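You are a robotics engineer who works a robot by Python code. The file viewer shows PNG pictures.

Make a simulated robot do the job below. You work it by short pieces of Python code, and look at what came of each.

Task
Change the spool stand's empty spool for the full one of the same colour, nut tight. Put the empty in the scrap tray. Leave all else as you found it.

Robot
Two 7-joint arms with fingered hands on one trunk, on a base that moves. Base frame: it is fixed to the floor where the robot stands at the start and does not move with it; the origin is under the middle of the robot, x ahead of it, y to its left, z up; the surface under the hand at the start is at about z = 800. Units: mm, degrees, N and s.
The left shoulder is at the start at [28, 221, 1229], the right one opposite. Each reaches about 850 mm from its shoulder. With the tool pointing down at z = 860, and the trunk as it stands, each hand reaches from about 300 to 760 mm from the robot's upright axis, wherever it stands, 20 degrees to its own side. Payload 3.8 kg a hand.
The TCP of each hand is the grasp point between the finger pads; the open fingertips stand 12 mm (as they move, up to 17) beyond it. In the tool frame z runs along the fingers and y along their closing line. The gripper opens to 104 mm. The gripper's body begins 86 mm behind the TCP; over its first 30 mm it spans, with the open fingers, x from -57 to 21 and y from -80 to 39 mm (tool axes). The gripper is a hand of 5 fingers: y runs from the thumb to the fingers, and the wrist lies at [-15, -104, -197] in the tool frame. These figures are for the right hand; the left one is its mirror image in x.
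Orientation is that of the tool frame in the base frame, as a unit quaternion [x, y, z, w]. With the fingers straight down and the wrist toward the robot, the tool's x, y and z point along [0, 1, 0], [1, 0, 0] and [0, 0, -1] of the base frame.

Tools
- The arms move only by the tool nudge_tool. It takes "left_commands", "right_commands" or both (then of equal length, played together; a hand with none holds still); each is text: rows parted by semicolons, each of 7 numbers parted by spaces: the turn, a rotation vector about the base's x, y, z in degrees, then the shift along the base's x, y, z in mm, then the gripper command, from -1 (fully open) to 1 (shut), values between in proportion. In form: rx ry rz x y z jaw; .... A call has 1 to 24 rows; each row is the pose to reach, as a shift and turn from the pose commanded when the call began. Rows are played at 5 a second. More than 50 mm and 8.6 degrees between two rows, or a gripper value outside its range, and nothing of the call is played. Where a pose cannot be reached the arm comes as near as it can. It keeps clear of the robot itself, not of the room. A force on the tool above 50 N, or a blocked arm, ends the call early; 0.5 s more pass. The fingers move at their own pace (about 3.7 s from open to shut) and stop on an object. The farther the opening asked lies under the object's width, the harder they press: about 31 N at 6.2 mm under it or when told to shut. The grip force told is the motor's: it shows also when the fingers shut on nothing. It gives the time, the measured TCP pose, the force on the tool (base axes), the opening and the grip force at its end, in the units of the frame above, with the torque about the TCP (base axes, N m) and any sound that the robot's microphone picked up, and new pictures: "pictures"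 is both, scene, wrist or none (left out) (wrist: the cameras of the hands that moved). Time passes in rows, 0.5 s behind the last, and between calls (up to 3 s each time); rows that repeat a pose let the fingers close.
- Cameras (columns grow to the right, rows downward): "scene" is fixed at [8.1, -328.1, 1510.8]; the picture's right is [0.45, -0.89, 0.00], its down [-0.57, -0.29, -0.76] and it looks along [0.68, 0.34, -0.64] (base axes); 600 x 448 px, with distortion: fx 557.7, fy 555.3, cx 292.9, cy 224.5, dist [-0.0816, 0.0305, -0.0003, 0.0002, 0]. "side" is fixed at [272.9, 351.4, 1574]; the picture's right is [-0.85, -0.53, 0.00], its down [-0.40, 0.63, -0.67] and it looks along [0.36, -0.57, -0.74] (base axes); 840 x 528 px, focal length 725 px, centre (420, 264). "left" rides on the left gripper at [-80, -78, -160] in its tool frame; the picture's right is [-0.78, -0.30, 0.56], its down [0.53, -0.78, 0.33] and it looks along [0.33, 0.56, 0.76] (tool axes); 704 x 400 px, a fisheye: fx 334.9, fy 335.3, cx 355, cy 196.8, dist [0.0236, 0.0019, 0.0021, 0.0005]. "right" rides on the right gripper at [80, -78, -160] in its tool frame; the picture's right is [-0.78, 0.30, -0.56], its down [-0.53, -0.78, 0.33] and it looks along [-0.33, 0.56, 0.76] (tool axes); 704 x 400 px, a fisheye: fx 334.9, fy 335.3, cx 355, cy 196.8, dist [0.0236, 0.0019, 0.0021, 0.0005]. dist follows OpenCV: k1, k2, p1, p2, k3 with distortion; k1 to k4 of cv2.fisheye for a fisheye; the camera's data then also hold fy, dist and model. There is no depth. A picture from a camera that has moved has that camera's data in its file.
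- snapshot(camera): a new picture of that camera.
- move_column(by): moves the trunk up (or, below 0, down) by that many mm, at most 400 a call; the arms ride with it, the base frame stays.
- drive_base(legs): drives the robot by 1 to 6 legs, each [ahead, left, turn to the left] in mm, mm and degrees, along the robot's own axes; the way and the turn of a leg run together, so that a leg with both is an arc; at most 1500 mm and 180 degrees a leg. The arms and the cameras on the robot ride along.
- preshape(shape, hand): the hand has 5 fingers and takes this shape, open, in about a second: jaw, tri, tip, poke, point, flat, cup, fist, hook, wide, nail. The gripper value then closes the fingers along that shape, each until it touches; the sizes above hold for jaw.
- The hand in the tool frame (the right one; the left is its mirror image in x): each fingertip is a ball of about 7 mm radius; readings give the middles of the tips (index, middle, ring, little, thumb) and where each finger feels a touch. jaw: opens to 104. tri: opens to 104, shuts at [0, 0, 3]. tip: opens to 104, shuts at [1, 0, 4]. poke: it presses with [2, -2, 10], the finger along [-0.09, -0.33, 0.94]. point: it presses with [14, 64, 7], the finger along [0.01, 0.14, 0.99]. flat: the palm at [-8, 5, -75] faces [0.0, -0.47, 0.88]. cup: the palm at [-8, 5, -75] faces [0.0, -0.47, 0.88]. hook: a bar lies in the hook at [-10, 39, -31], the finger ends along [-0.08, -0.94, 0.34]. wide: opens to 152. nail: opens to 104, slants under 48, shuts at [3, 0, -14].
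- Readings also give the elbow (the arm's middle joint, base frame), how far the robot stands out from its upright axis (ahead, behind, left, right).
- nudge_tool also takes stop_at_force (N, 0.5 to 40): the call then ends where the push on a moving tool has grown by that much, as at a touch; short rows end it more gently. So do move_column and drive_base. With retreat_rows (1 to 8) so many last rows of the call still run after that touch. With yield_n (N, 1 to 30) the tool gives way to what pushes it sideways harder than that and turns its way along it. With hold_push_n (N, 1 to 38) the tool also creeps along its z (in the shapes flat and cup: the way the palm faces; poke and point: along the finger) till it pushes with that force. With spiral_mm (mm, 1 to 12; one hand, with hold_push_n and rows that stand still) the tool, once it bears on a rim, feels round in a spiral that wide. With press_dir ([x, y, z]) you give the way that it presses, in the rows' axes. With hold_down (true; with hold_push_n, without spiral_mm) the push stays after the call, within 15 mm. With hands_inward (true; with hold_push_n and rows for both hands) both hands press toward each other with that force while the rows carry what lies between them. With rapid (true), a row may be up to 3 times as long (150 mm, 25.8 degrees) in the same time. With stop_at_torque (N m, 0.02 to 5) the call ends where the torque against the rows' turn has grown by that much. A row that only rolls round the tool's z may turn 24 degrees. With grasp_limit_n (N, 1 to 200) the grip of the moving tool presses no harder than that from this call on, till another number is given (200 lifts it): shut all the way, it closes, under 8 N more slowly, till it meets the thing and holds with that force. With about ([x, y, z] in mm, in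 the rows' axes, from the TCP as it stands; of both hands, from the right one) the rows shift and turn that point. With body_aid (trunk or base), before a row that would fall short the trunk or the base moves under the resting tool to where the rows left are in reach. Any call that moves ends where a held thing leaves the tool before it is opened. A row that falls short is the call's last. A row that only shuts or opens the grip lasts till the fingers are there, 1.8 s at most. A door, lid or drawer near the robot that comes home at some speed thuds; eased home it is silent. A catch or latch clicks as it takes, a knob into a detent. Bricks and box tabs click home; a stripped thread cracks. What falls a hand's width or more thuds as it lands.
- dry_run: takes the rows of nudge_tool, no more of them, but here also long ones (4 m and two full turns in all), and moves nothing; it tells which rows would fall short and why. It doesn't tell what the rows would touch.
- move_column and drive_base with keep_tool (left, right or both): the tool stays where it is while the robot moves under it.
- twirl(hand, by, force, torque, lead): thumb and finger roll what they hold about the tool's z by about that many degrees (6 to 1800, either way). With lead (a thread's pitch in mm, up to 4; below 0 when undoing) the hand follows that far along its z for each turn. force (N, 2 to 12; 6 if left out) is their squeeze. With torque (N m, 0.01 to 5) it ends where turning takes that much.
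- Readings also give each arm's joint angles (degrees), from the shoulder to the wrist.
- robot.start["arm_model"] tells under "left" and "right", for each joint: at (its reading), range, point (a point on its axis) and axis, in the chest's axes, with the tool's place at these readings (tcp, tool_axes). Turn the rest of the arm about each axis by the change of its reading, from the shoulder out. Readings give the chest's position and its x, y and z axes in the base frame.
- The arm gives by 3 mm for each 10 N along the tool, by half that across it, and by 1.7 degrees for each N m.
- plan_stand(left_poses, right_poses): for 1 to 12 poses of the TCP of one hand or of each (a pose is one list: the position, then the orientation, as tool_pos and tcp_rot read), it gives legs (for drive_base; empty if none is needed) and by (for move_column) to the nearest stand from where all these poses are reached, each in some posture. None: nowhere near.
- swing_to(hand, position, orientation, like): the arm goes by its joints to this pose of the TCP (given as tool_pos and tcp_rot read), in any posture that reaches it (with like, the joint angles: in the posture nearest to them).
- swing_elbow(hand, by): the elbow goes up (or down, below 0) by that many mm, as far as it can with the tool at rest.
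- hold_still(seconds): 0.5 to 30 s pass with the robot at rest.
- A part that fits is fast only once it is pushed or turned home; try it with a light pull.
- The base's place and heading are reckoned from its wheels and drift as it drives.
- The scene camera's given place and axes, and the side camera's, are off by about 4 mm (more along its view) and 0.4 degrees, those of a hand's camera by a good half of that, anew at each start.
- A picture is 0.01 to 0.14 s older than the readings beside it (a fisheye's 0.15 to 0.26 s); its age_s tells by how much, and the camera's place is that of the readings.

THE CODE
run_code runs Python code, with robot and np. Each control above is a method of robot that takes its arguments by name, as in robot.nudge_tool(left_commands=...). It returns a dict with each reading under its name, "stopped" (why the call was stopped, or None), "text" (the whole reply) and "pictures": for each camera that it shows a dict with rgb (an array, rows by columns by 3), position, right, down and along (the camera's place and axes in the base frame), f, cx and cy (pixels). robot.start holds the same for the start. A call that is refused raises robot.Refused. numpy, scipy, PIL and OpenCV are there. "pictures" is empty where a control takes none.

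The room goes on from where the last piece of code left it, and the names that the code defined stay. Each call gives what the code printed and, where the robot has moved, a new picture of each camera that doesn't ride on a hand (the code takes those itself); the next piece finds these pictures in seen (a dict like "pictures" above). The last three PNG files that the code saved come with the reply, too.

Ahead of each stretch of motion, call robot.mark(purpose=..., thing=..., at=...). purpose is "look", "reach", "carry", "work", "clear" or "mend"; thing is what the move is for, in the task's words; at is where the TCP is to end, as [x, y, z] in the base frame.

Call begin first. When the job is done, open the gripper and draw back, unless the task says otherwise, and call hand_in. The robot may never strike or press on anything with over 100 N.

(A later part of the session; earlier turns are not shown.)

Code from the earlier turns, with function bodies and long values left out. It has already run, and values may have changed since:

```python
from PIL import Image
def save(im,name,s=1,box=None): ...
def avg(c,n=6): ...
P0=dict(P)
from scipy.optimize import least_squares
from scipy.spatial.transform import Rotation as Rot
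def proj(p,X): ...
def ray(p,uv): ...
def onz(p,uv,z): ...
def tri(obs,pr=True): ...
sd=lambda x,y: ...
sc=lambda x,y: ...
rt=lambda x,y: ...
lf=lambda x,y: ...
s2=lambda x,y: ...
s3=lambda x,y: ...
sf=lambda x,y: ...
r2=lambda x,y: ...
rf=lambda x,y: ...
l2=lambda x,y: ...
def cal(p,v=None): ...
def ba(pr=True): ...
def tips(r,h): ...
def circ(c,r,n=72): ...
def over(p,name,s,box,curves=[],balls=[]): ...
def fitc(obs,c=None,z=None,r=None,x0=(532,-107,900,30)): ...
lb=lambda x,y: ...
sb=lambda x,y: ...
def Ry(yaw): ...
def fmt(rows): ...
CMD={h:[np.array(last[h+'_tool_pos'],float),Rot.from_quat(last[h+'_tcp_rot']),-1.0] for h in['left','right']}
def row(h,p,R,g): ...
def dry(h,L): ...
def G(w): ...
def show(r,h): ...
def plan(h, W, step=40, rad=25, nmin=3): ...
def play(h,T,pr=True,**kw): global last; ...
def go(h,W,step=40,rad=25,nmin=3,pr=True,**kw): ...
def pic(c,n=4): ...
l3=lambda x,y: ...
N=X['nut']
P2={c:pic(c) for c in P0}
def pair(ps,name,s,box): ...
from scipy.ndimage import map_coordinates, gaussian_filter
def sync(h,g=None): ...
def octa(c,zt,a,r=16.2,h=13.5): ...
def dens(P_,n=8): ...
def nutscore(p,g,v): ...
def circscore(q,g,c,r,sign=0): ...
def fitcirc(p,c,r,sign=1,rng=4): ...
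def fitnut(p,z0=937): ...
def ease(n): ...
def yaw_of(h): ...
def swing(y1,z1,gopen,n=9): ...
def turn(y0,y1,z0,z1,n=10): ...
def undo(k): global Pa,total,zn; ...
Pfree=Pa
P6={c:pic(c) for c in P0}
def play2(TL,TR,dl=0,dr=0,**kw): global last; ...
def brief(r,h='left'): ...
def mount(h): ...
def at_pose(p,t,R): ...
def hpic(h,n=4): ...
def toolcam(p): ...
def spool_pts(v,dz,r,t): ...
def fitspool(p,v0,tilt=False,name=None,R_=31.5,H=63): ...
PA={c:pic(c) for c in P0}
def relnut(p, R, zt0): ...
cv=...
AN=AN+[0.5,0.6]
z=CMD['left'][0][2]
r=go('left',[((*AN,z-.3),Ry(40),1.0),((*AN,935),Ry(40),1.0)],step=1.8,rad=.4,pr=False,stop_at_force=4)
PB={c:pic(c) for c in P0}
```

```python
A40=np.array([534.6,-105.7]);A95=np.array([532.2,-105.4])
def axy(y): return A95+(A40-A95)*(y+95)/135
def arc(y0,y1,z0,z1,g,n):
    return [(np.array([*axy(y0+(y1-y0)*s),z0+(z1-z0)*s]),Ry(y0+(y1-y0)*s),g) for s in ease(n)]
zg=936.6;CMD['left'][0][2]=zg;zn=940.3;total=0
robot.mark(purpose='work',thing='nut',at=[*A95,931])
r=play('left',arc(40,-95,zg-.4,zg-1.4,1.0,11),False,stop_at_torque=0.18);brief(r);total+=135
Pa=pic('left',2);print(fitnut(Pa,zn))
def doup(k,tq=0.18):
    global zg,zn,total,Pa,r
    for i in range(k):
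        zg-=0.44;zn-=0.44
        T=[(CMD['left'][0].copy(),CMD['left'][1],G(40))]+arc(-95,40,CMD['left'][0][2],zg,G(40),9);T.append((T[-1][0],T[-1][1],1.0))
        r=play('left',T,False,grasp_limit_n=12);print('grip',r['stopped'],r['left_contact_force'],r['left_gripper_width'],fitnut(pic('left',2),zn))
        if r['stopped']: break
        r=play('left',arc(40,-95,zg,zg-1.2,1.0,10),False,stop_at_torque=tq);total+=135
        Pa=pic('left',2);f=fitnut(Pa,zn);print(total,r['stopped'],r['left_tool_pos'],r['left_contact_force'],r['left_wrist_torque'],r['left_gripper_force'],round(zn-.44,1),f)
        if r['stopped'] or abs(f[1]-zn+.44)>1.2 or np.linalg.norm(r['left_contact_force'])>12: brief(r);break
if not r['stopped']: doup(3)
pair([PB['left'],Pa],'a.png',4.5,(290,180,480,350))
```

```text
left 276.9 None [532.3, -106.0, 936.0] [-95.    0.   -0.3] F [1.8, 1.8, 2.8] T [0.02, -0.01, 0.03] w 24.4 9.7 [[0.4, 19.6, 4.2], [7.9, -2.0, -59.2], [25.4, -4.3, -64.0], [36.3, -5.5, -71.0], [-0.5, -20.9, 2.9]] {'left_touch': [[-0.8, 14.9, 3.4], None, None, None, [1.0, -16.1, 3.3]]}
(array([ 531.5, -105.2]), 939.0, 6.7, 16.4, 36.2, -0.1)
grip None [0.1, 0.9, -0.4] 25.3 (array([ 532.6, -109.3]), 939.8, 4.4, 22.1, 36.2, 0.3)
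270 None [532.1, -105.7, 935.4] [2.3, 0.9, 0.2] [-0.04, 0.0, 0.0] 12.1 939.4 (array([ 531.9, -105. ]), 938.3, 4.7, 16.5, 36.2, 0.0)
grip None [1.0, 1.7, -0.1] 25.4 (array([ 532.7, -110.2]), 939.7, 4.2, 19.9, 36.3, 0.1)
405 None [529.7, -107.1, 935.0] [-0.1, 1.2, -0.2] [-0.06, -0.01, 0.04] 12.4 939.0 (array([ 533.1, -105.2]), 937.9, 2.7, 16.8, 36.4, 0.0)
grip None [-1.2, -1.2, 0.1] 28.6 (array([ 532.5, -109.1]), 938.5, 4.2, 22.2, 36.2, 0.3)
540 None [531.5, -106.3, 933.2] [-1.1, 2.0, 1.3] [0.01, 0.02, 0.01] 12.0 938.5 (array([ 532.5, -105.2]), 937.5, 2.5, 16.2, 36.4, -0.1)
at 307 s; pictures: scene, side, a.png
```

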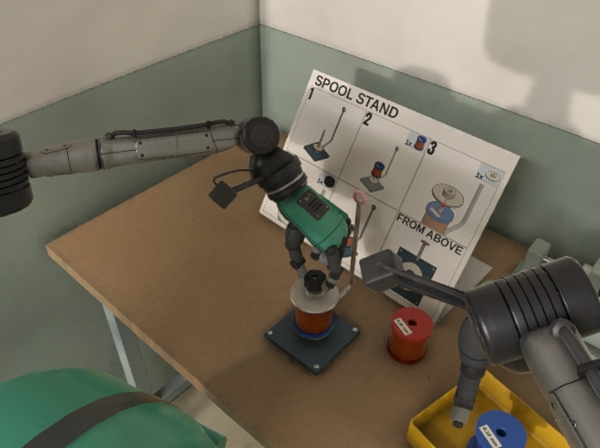

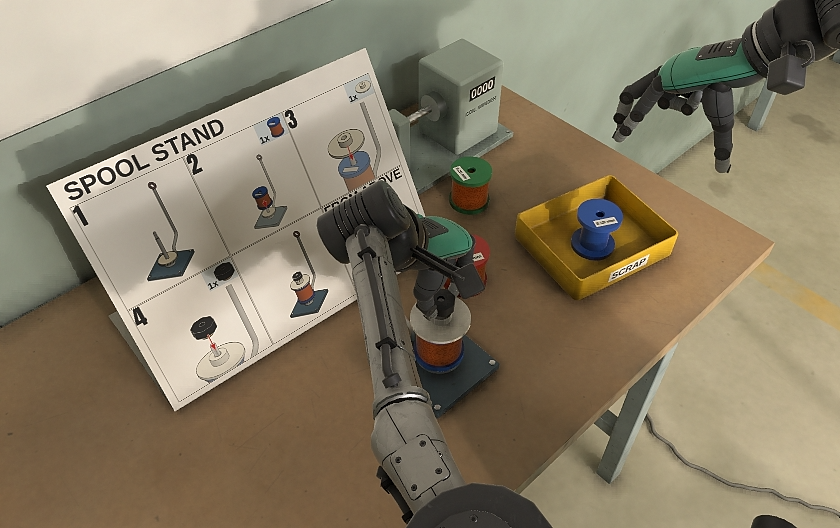

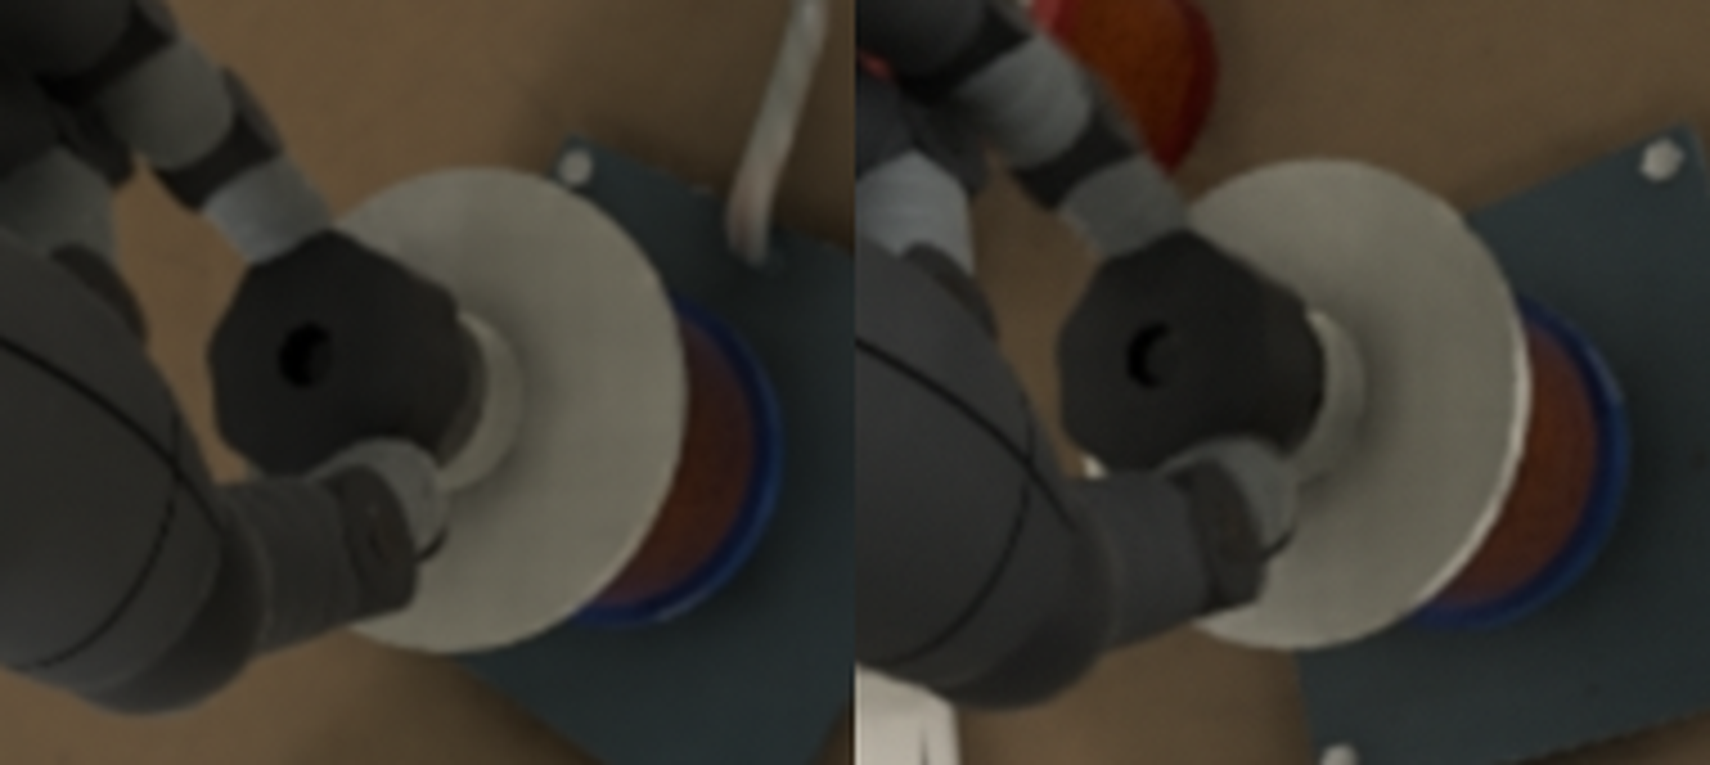

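```python
zn=937.5;an=2.5;A95=np.array([532.2,-105.1])
def doup(k,tq=0.15,gl=12,n=10):
    global zg,zn,total,Pa,r,an
    for i in range(k):
        zg-=0.44
        y0=min(41,45-(45-(an+22.5))%45)
        T=[(CMD['left'][0].copy(),CMD['left'][1],G(40))]+arc(yaw_of('left'),y0,CMD['left'][0][2],zg,G(40),9);T.append((T[-1][0],T[-1][1],1.0))
        r=play('left',T,False,grasp_limit_n=gl)
        if r['stopped']: brief(r);break
        r=play('left',arc(y0,-95,zg,zg-.7,1.0,n),False,stop_at_torque=tq);total+=y0+95
        Pa=pic('left',2);f=fitnut(Pa,zn);an=f[2];zn-=.46
        print(round(y0),round(total),r['stopped'],r['left_tool_pos'],r['left_contact_force'],r['left_wrist_torque'],r['left_gripper_force'],round(zn,1),f,[k for k in r if 'sound' in k or 'hear' in k])
        if r['stopped'] or abs(f[1]-zn)>1.2 or np.linalg.norm(r['left_contact_force'])>12 or abs(r['left_wrist_torque'][2])>.09 or abs(an-17.5)>12: brief(r);return False
    return True
if doup(5): doup(3,tq=0.2,gl=16,n=16)
pair([P2['left'],Pa],'a.png',4.5,(290,180,480,350))
```

```text
25 660 None [531.1, -105.4, 932.5] [-2.1, 2.5, -0.4] [-0.03, 0.01, 0.04] 12.1 937.0 (array([ 532. , -103.9]), 936.7, 22.0, 18.4, 36.1, 0.1) []
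41 796 None [530.6, -106.4, 933.2] [-2.7, 2.8, 0.7] [-0.03, 0.02, 0.01] 12.6 936.6 (array([ 532.3, -104.5]), 936.5, 22.4, 17.8, 36.3, 0.3) []
41 932 None [531.4, -106.7, 933.2] [-3.6, 1.9, -0.1] [-0.04, 0.02, 0.04] 12.2 936.1 (array([ 531.1, -104. ]), 936.4, 26.5, 17.9, 36.1, 0.0) []
4 1031 None [531.4, -106.7, 934.0] [0.0, 0.8, -0.3] [-0.01, 0.02, 0.03] 11.9 935.7 (array([ 531.4, -104.3]), 935.6, 7.6, 18.9, 36.5, 0.3) []
30 1156 None [530.7, -107.6, 931.0] [-2.8, -0.7, -0.7] [0.0, -0.02, 0.03] 12.1 935.2 (array([ 531.1, -104.6]), 935.5, 22.1, 19.4, 36.3, 0.1) []
41 1292 None [530.4, -106.2, 931.2] [-1.9, 0.8, 0.4] [-0.02, -0.03, 0.02] 15.9 934.7 (array([ 531.1, -104.4]), 935.0, 20.0, 20.2, 36.0, -0.0) []
41 1428 None [531.3, -106.1, 930.7] [-3.8, 1.8, 0.7] [0.03, 0.03, 0.06] 15.9 934.3 (array([ 532.3, -103.7]), 934.4, 20.6, 20.7, 36.1, 0.1) []
41 1564 stopped in row 12 (left hand): the torque grew by the amount asked; the commanded pose is now the measured one [529.4, -109.1, 930.1] [-1.1, -0.5, 0.1] [0.0, -0.02, 0.24] 15.7 933.8 (array([ 530.2, -106.7]), 934.7, 24.4, 20.8, 36.2, -0.0) []
left 382.2 stopped in row 12 (left hand): the torque grew by the amount asked; the commanded pose is now the measured one [529.4, -109.1, 930.1] [-52.8   0.1  -0.3] F [-1.1, -0.5, 0.1] T [0.0, -0.02, 0.24] w 24.1 15.7 [[-0.4, 18.5, 4.1], [9.1, -1.6, -59.0], [24.3, -4.1, -66.4], [36.9, -5.2, -70.5], [-2.5, -21.2, 3.6]] {'left_touch': [[0.7, 13.9, 3.7], None, None, None, [1.3, -17.1, 3.2]], 'stopped in row 12 (left hand)': 'the torque grew by the amount asked; the commanded pose is now the measured one'}
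at 383 s; pictures: scene, side, a.png
```

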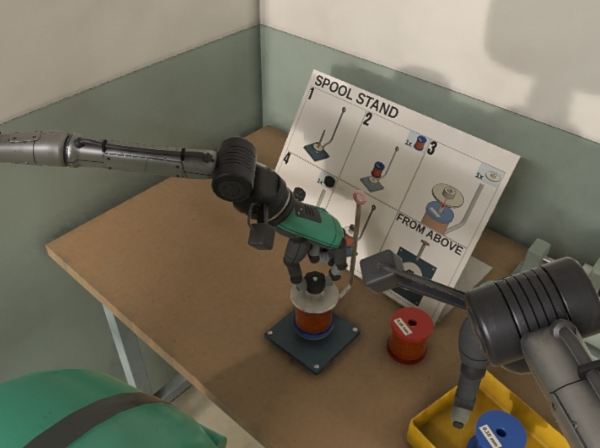

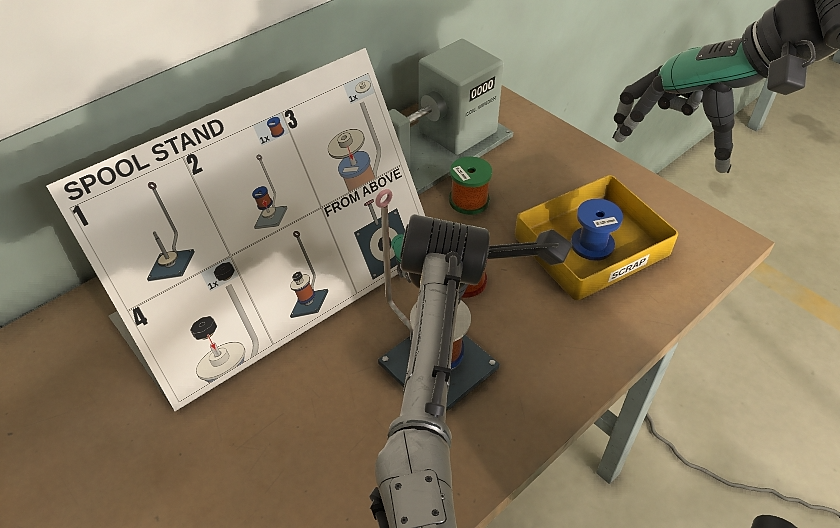

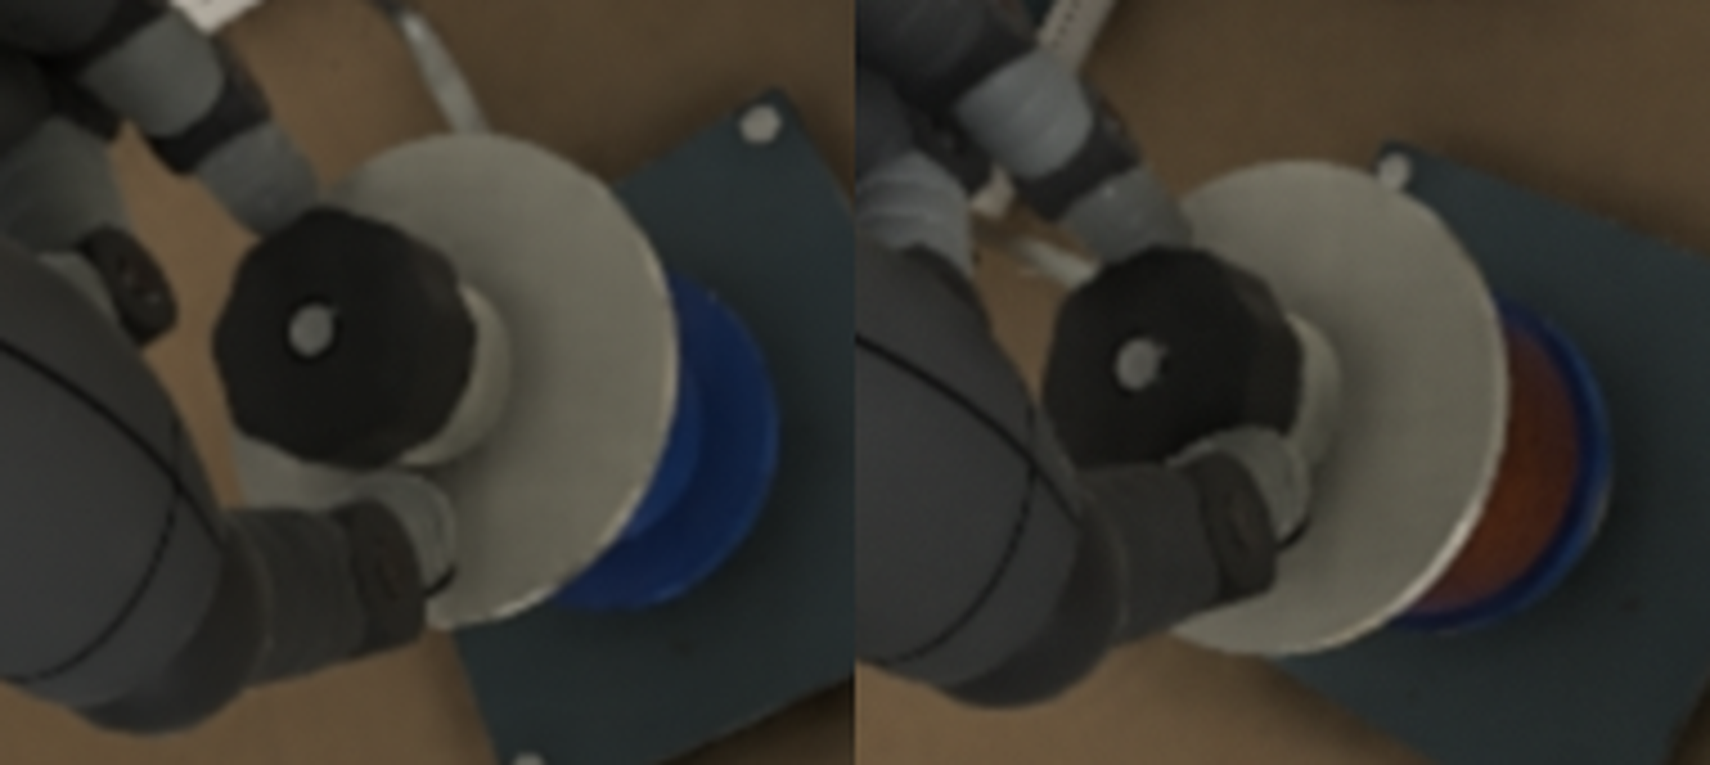

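```python
sync('left',1.0)
p0,Rr=CMD['left'][0].copy(),CMD['left'][1]
robot.mark(purpose='work',thing='nut',at=[float(x) for x in p0])
T=[(p0,Rr,1.0)]+[(p0,Rot.from_euler('z',-a,degrees=True)*Rr,1.0) for a in np.arange(2.5,25.1,2.5)]
r=play('left',T,False,grasp_limit_n=30,stop_at_torque=0.25);brief(r);print(r['text'][-400:])
sync('left',1.0)
Pb=pic('left');print(fitnut(Pb,934))
pair([Pa,Pb],'a.png',4.5,(290,180,480,350))
```

```text
left 387.5 None [528.3, -106.6, 930.1] [-77.7   0.4  -0.5] F [-7.3, 0.3, -0.1] T [0.01, 0.0, 0.45] w 22.1 30.1 [[-2.0, 18.3, 4.1], [9.1, -1.6, -59.0], [24.3, -4.1, -66.4], [36.9, -5.2, -70.5], [-3.0, -19.7, 3.0]] {'left_touch': [[0.4, 14.4, 4.6], None, None, None, [-0.4, -15.6, 2.7]]}
angles: [70.8, 106.3, -64.9, 136.9, 74.2, -57.2, 38.7]
right_elbow: [-17.8, -509.4, 1266.8]
left joints allow a turn about the tool's z of: [30.0, -130.0]
trunk travel left (down, up): [-306.0, 150.0]
robot x, y, heading: [0.3, 2.9, 0.0]
stands out: [595.0, 316.0, 318.0, 579.0]
chest position: [-13.1, -0.1, 1236.2]
chest axes: [[0.9982, 0.0, -0.0598], [0.0, 1.0, -0.0001], [0.0598, 0.0001, 0.9982]]
(array([ 529.9, -104.2]), 934.4, 7.5, 16.3, 36.0, 0.1)
at 390 s; pictures: scene, side, a.png
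```

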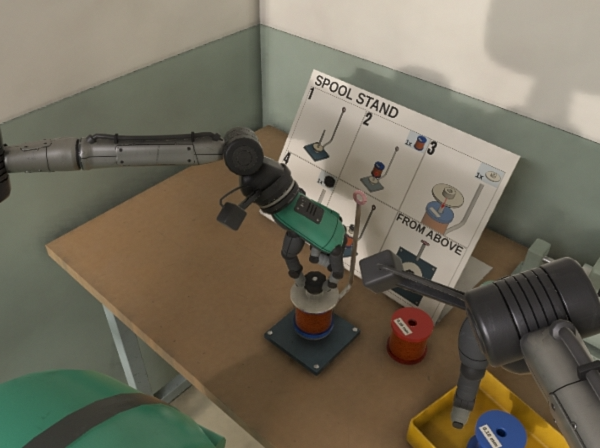

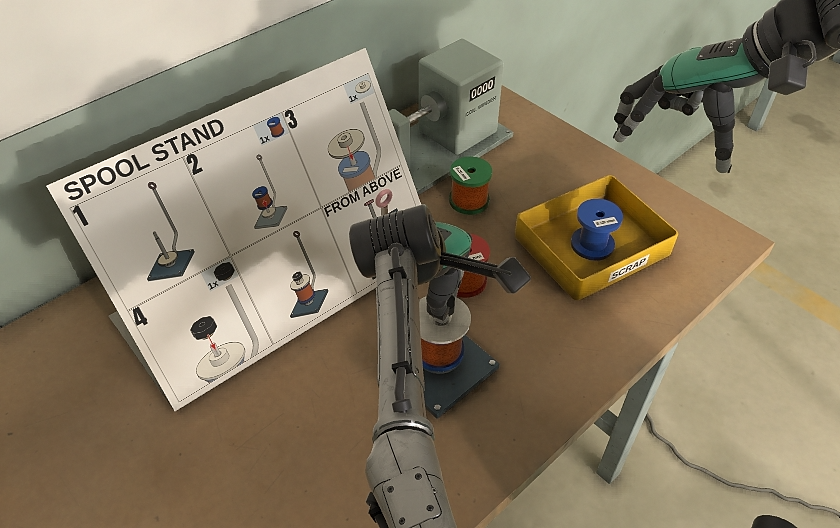

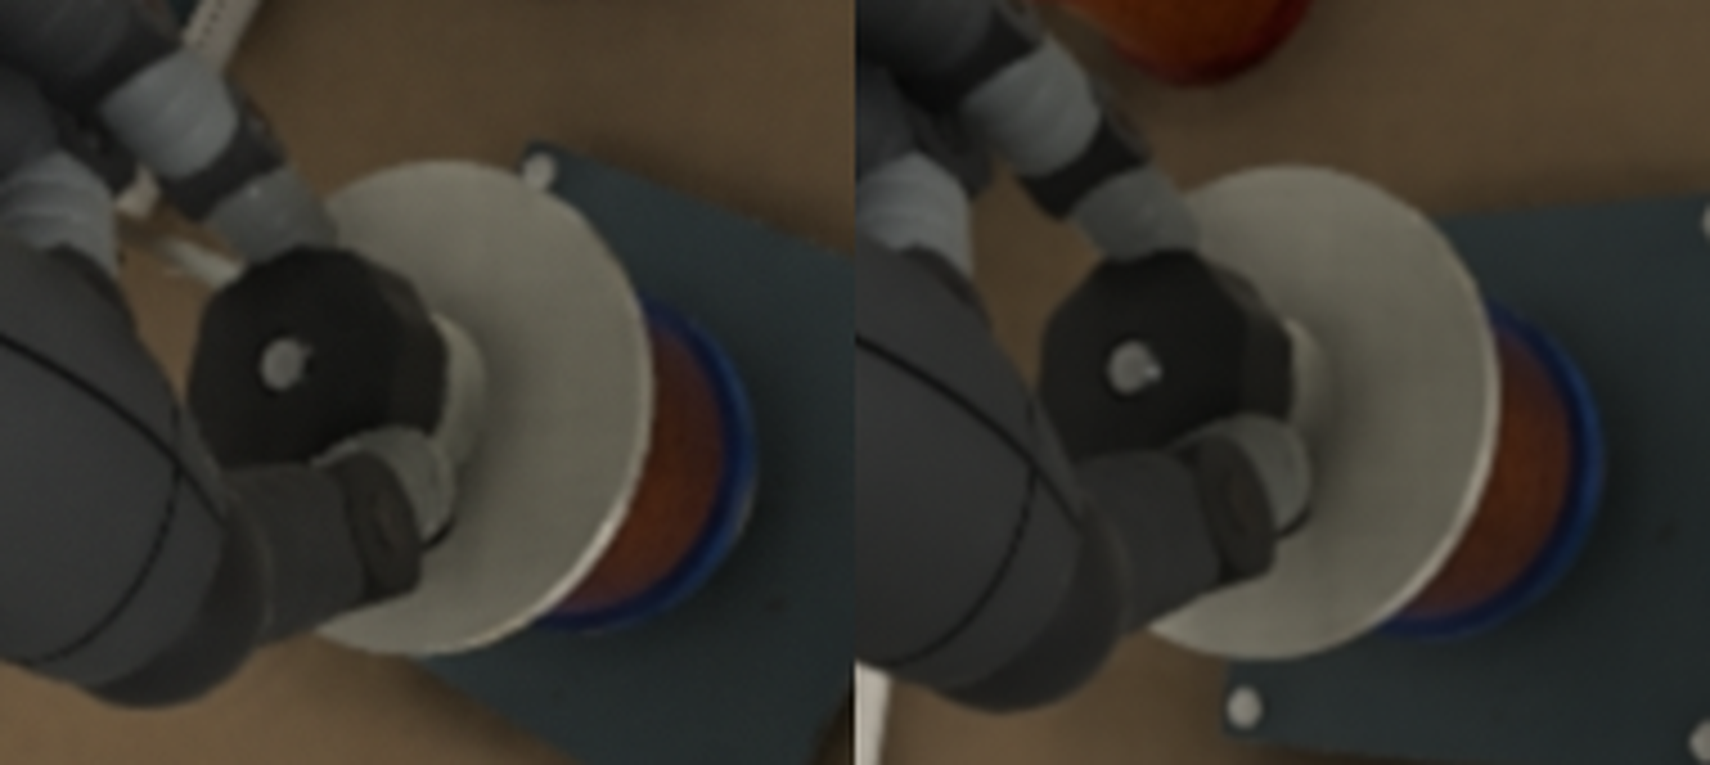

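```python
robot.mark(purpose='clear',thing='nut',at=[490,170,1060])
p0=CMD['left'][0].copy()
r=play('left',[(p0,CMD['left'][1],G(46))],False);brief(r)
if r['left_gripper_width']>38:
    r=go('left',[((p0[0],p0[1],995),Ry(-76),G(56)),((490,170,1060),Ry(-25),-1.0)],step=38,rad=30,pr=False);brief(r)
PZ={c:pic(c,6) for c in P0}
pair([P0['side'],PZ['side']],'a.png',8,(395,275,490,385))
pair([P0['side'],PZ['side']],'b.png',2,(300,30,720,430))
pair([P0['scene'],PZ['scene']],'c.png',3,(250,180,560,448))
```

```text
left 392.2 None [528.2, -107.3, 930.4] [-77.5   0.1  -0.1] F [-1.49, -0.08, 0.51] T [0.04, 0.02, 0.0] w 45.8 0.0 [[0.2, 29.8, 4.0], [8.1, -4.0, -48.0], [25.6, -7.5, -56.0], [35.7, -9.1, -62.6], [-0.5, -31.5, 3.0]] {}
left 395.6 None [494.4, 170.4, 1061.4] [-25.6   0.1   0.4] F [0.1, -0.2, -0.3] T [-0.01, 0.02, 0.02] w 98.5 0.1 [[-0.2, 58.6, 2.0], [8.1, -3.9, -47.0], [25.0, -7.0, -55.3], [35.6, -9.5, -62.2], [0.0, -59.3, 1.3]] {}
at 406 s; pictures: scene, side, a.png, b.png, c.png
```

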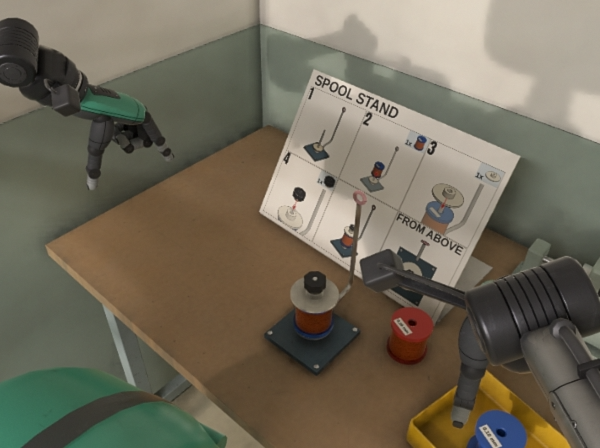

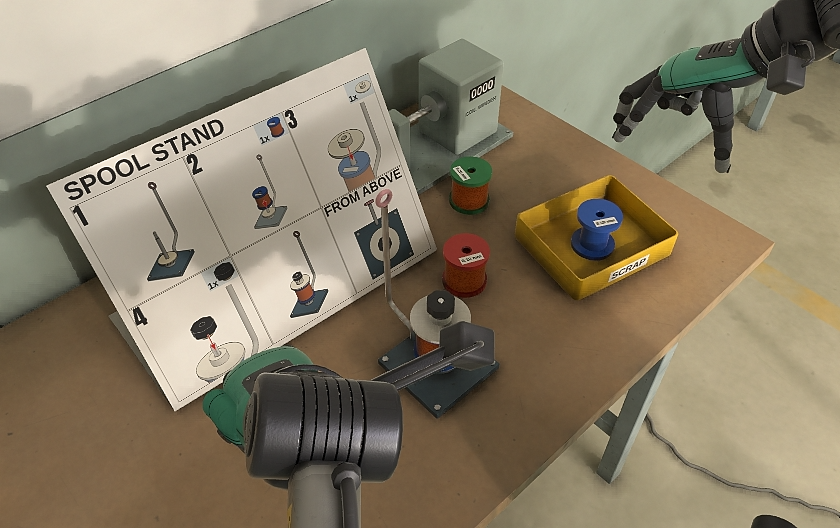

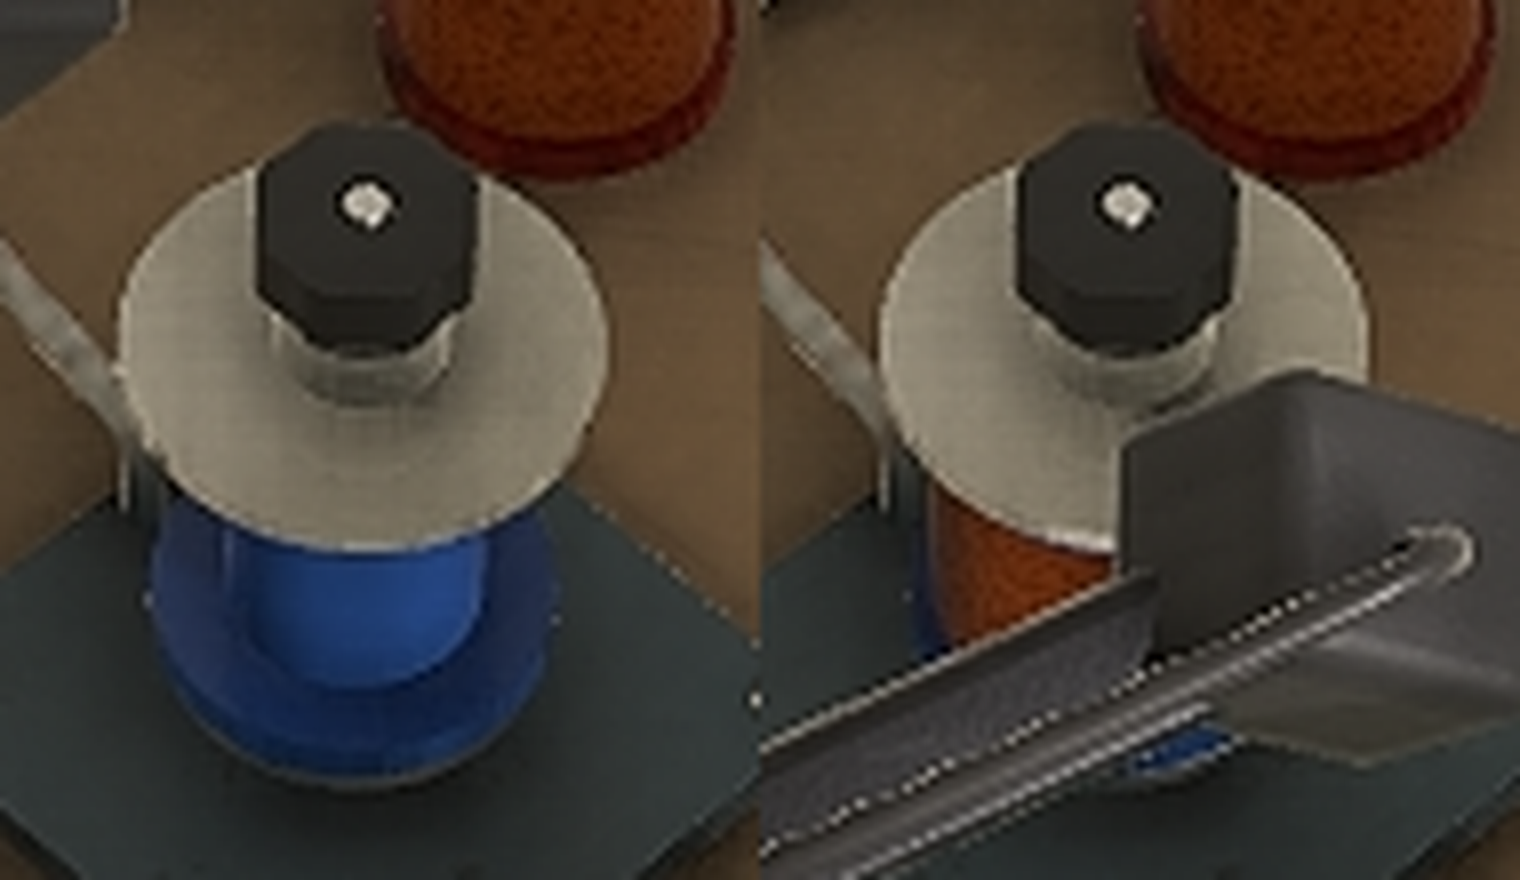

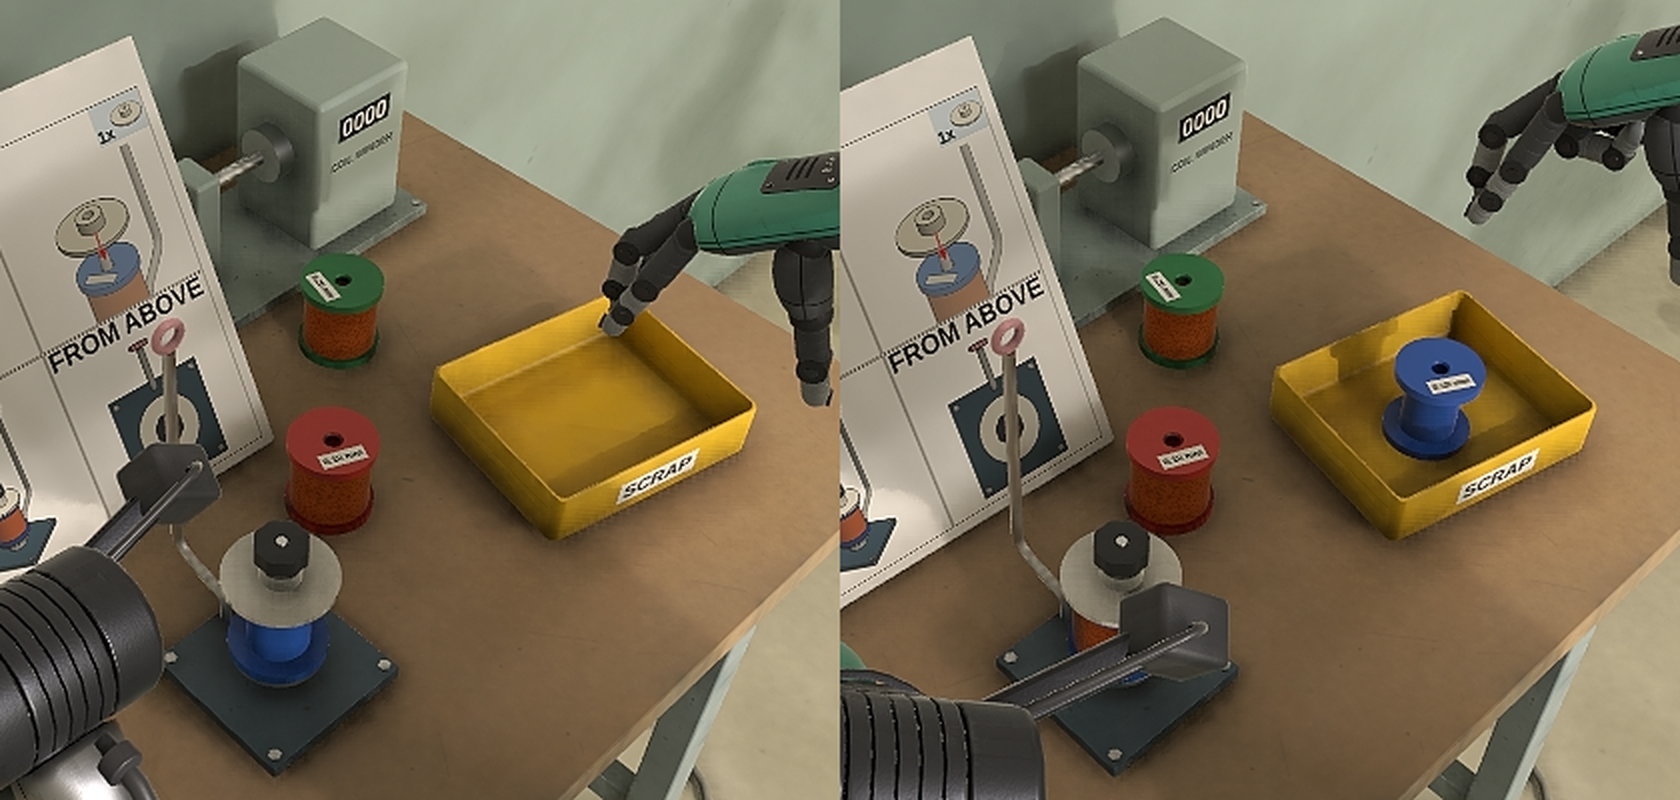

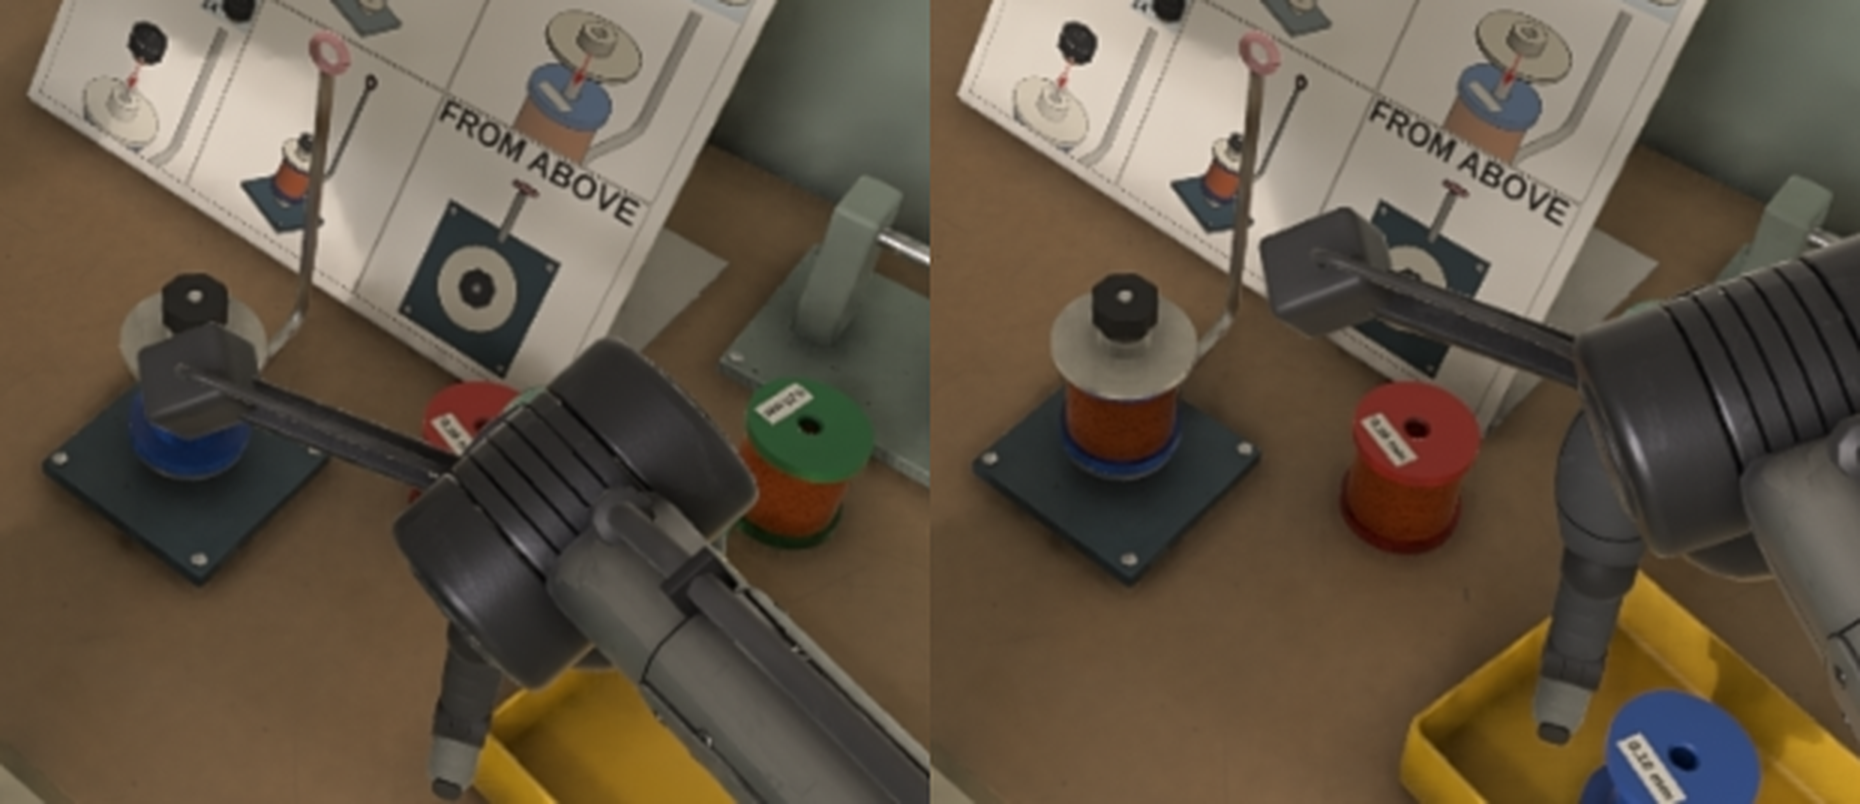

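```python
for c,box in [('side',(424,288,457,316)),('scene',(301,268,329,286))]:
    a=P0[c]['rgb'].astype(float).mean(2);b=PZ[c]['rgb'].astype(float).mean(2)
    yy,xx=np.mgrid[box[1]:box[3],box[0]:box[2]];u=proj(cal(P0[c]),N)[0];d=proj(cal(P0[c]),N+[0,0,1])[0]-u
    rr=np.hypot(xx+.5-u[0],yy+.5-u[1]);m=(rr>5)&(rr<(16 if c=='side' else 13))
    f=lambda v:(v[1]*map_coordinates(b,[yy[m]+d[1]*v[0],xx[m]+d[0]*v[0]],order=3)+v[2]-a[yy[m],xx[m]])
    print(c,'nut height change mm',least_squares(f,[0.01,1,0],loss='soft_l1',f_scale=2).x.round(2))
```

```text
side nut height change mm [0.   0.95 2.07]
scene nut height change mm [-0.03  1.   -0.08]
at 406 s; pictures: none, as the robot has not moved
```

Request:
hand_in()

```text
Handed in.
```

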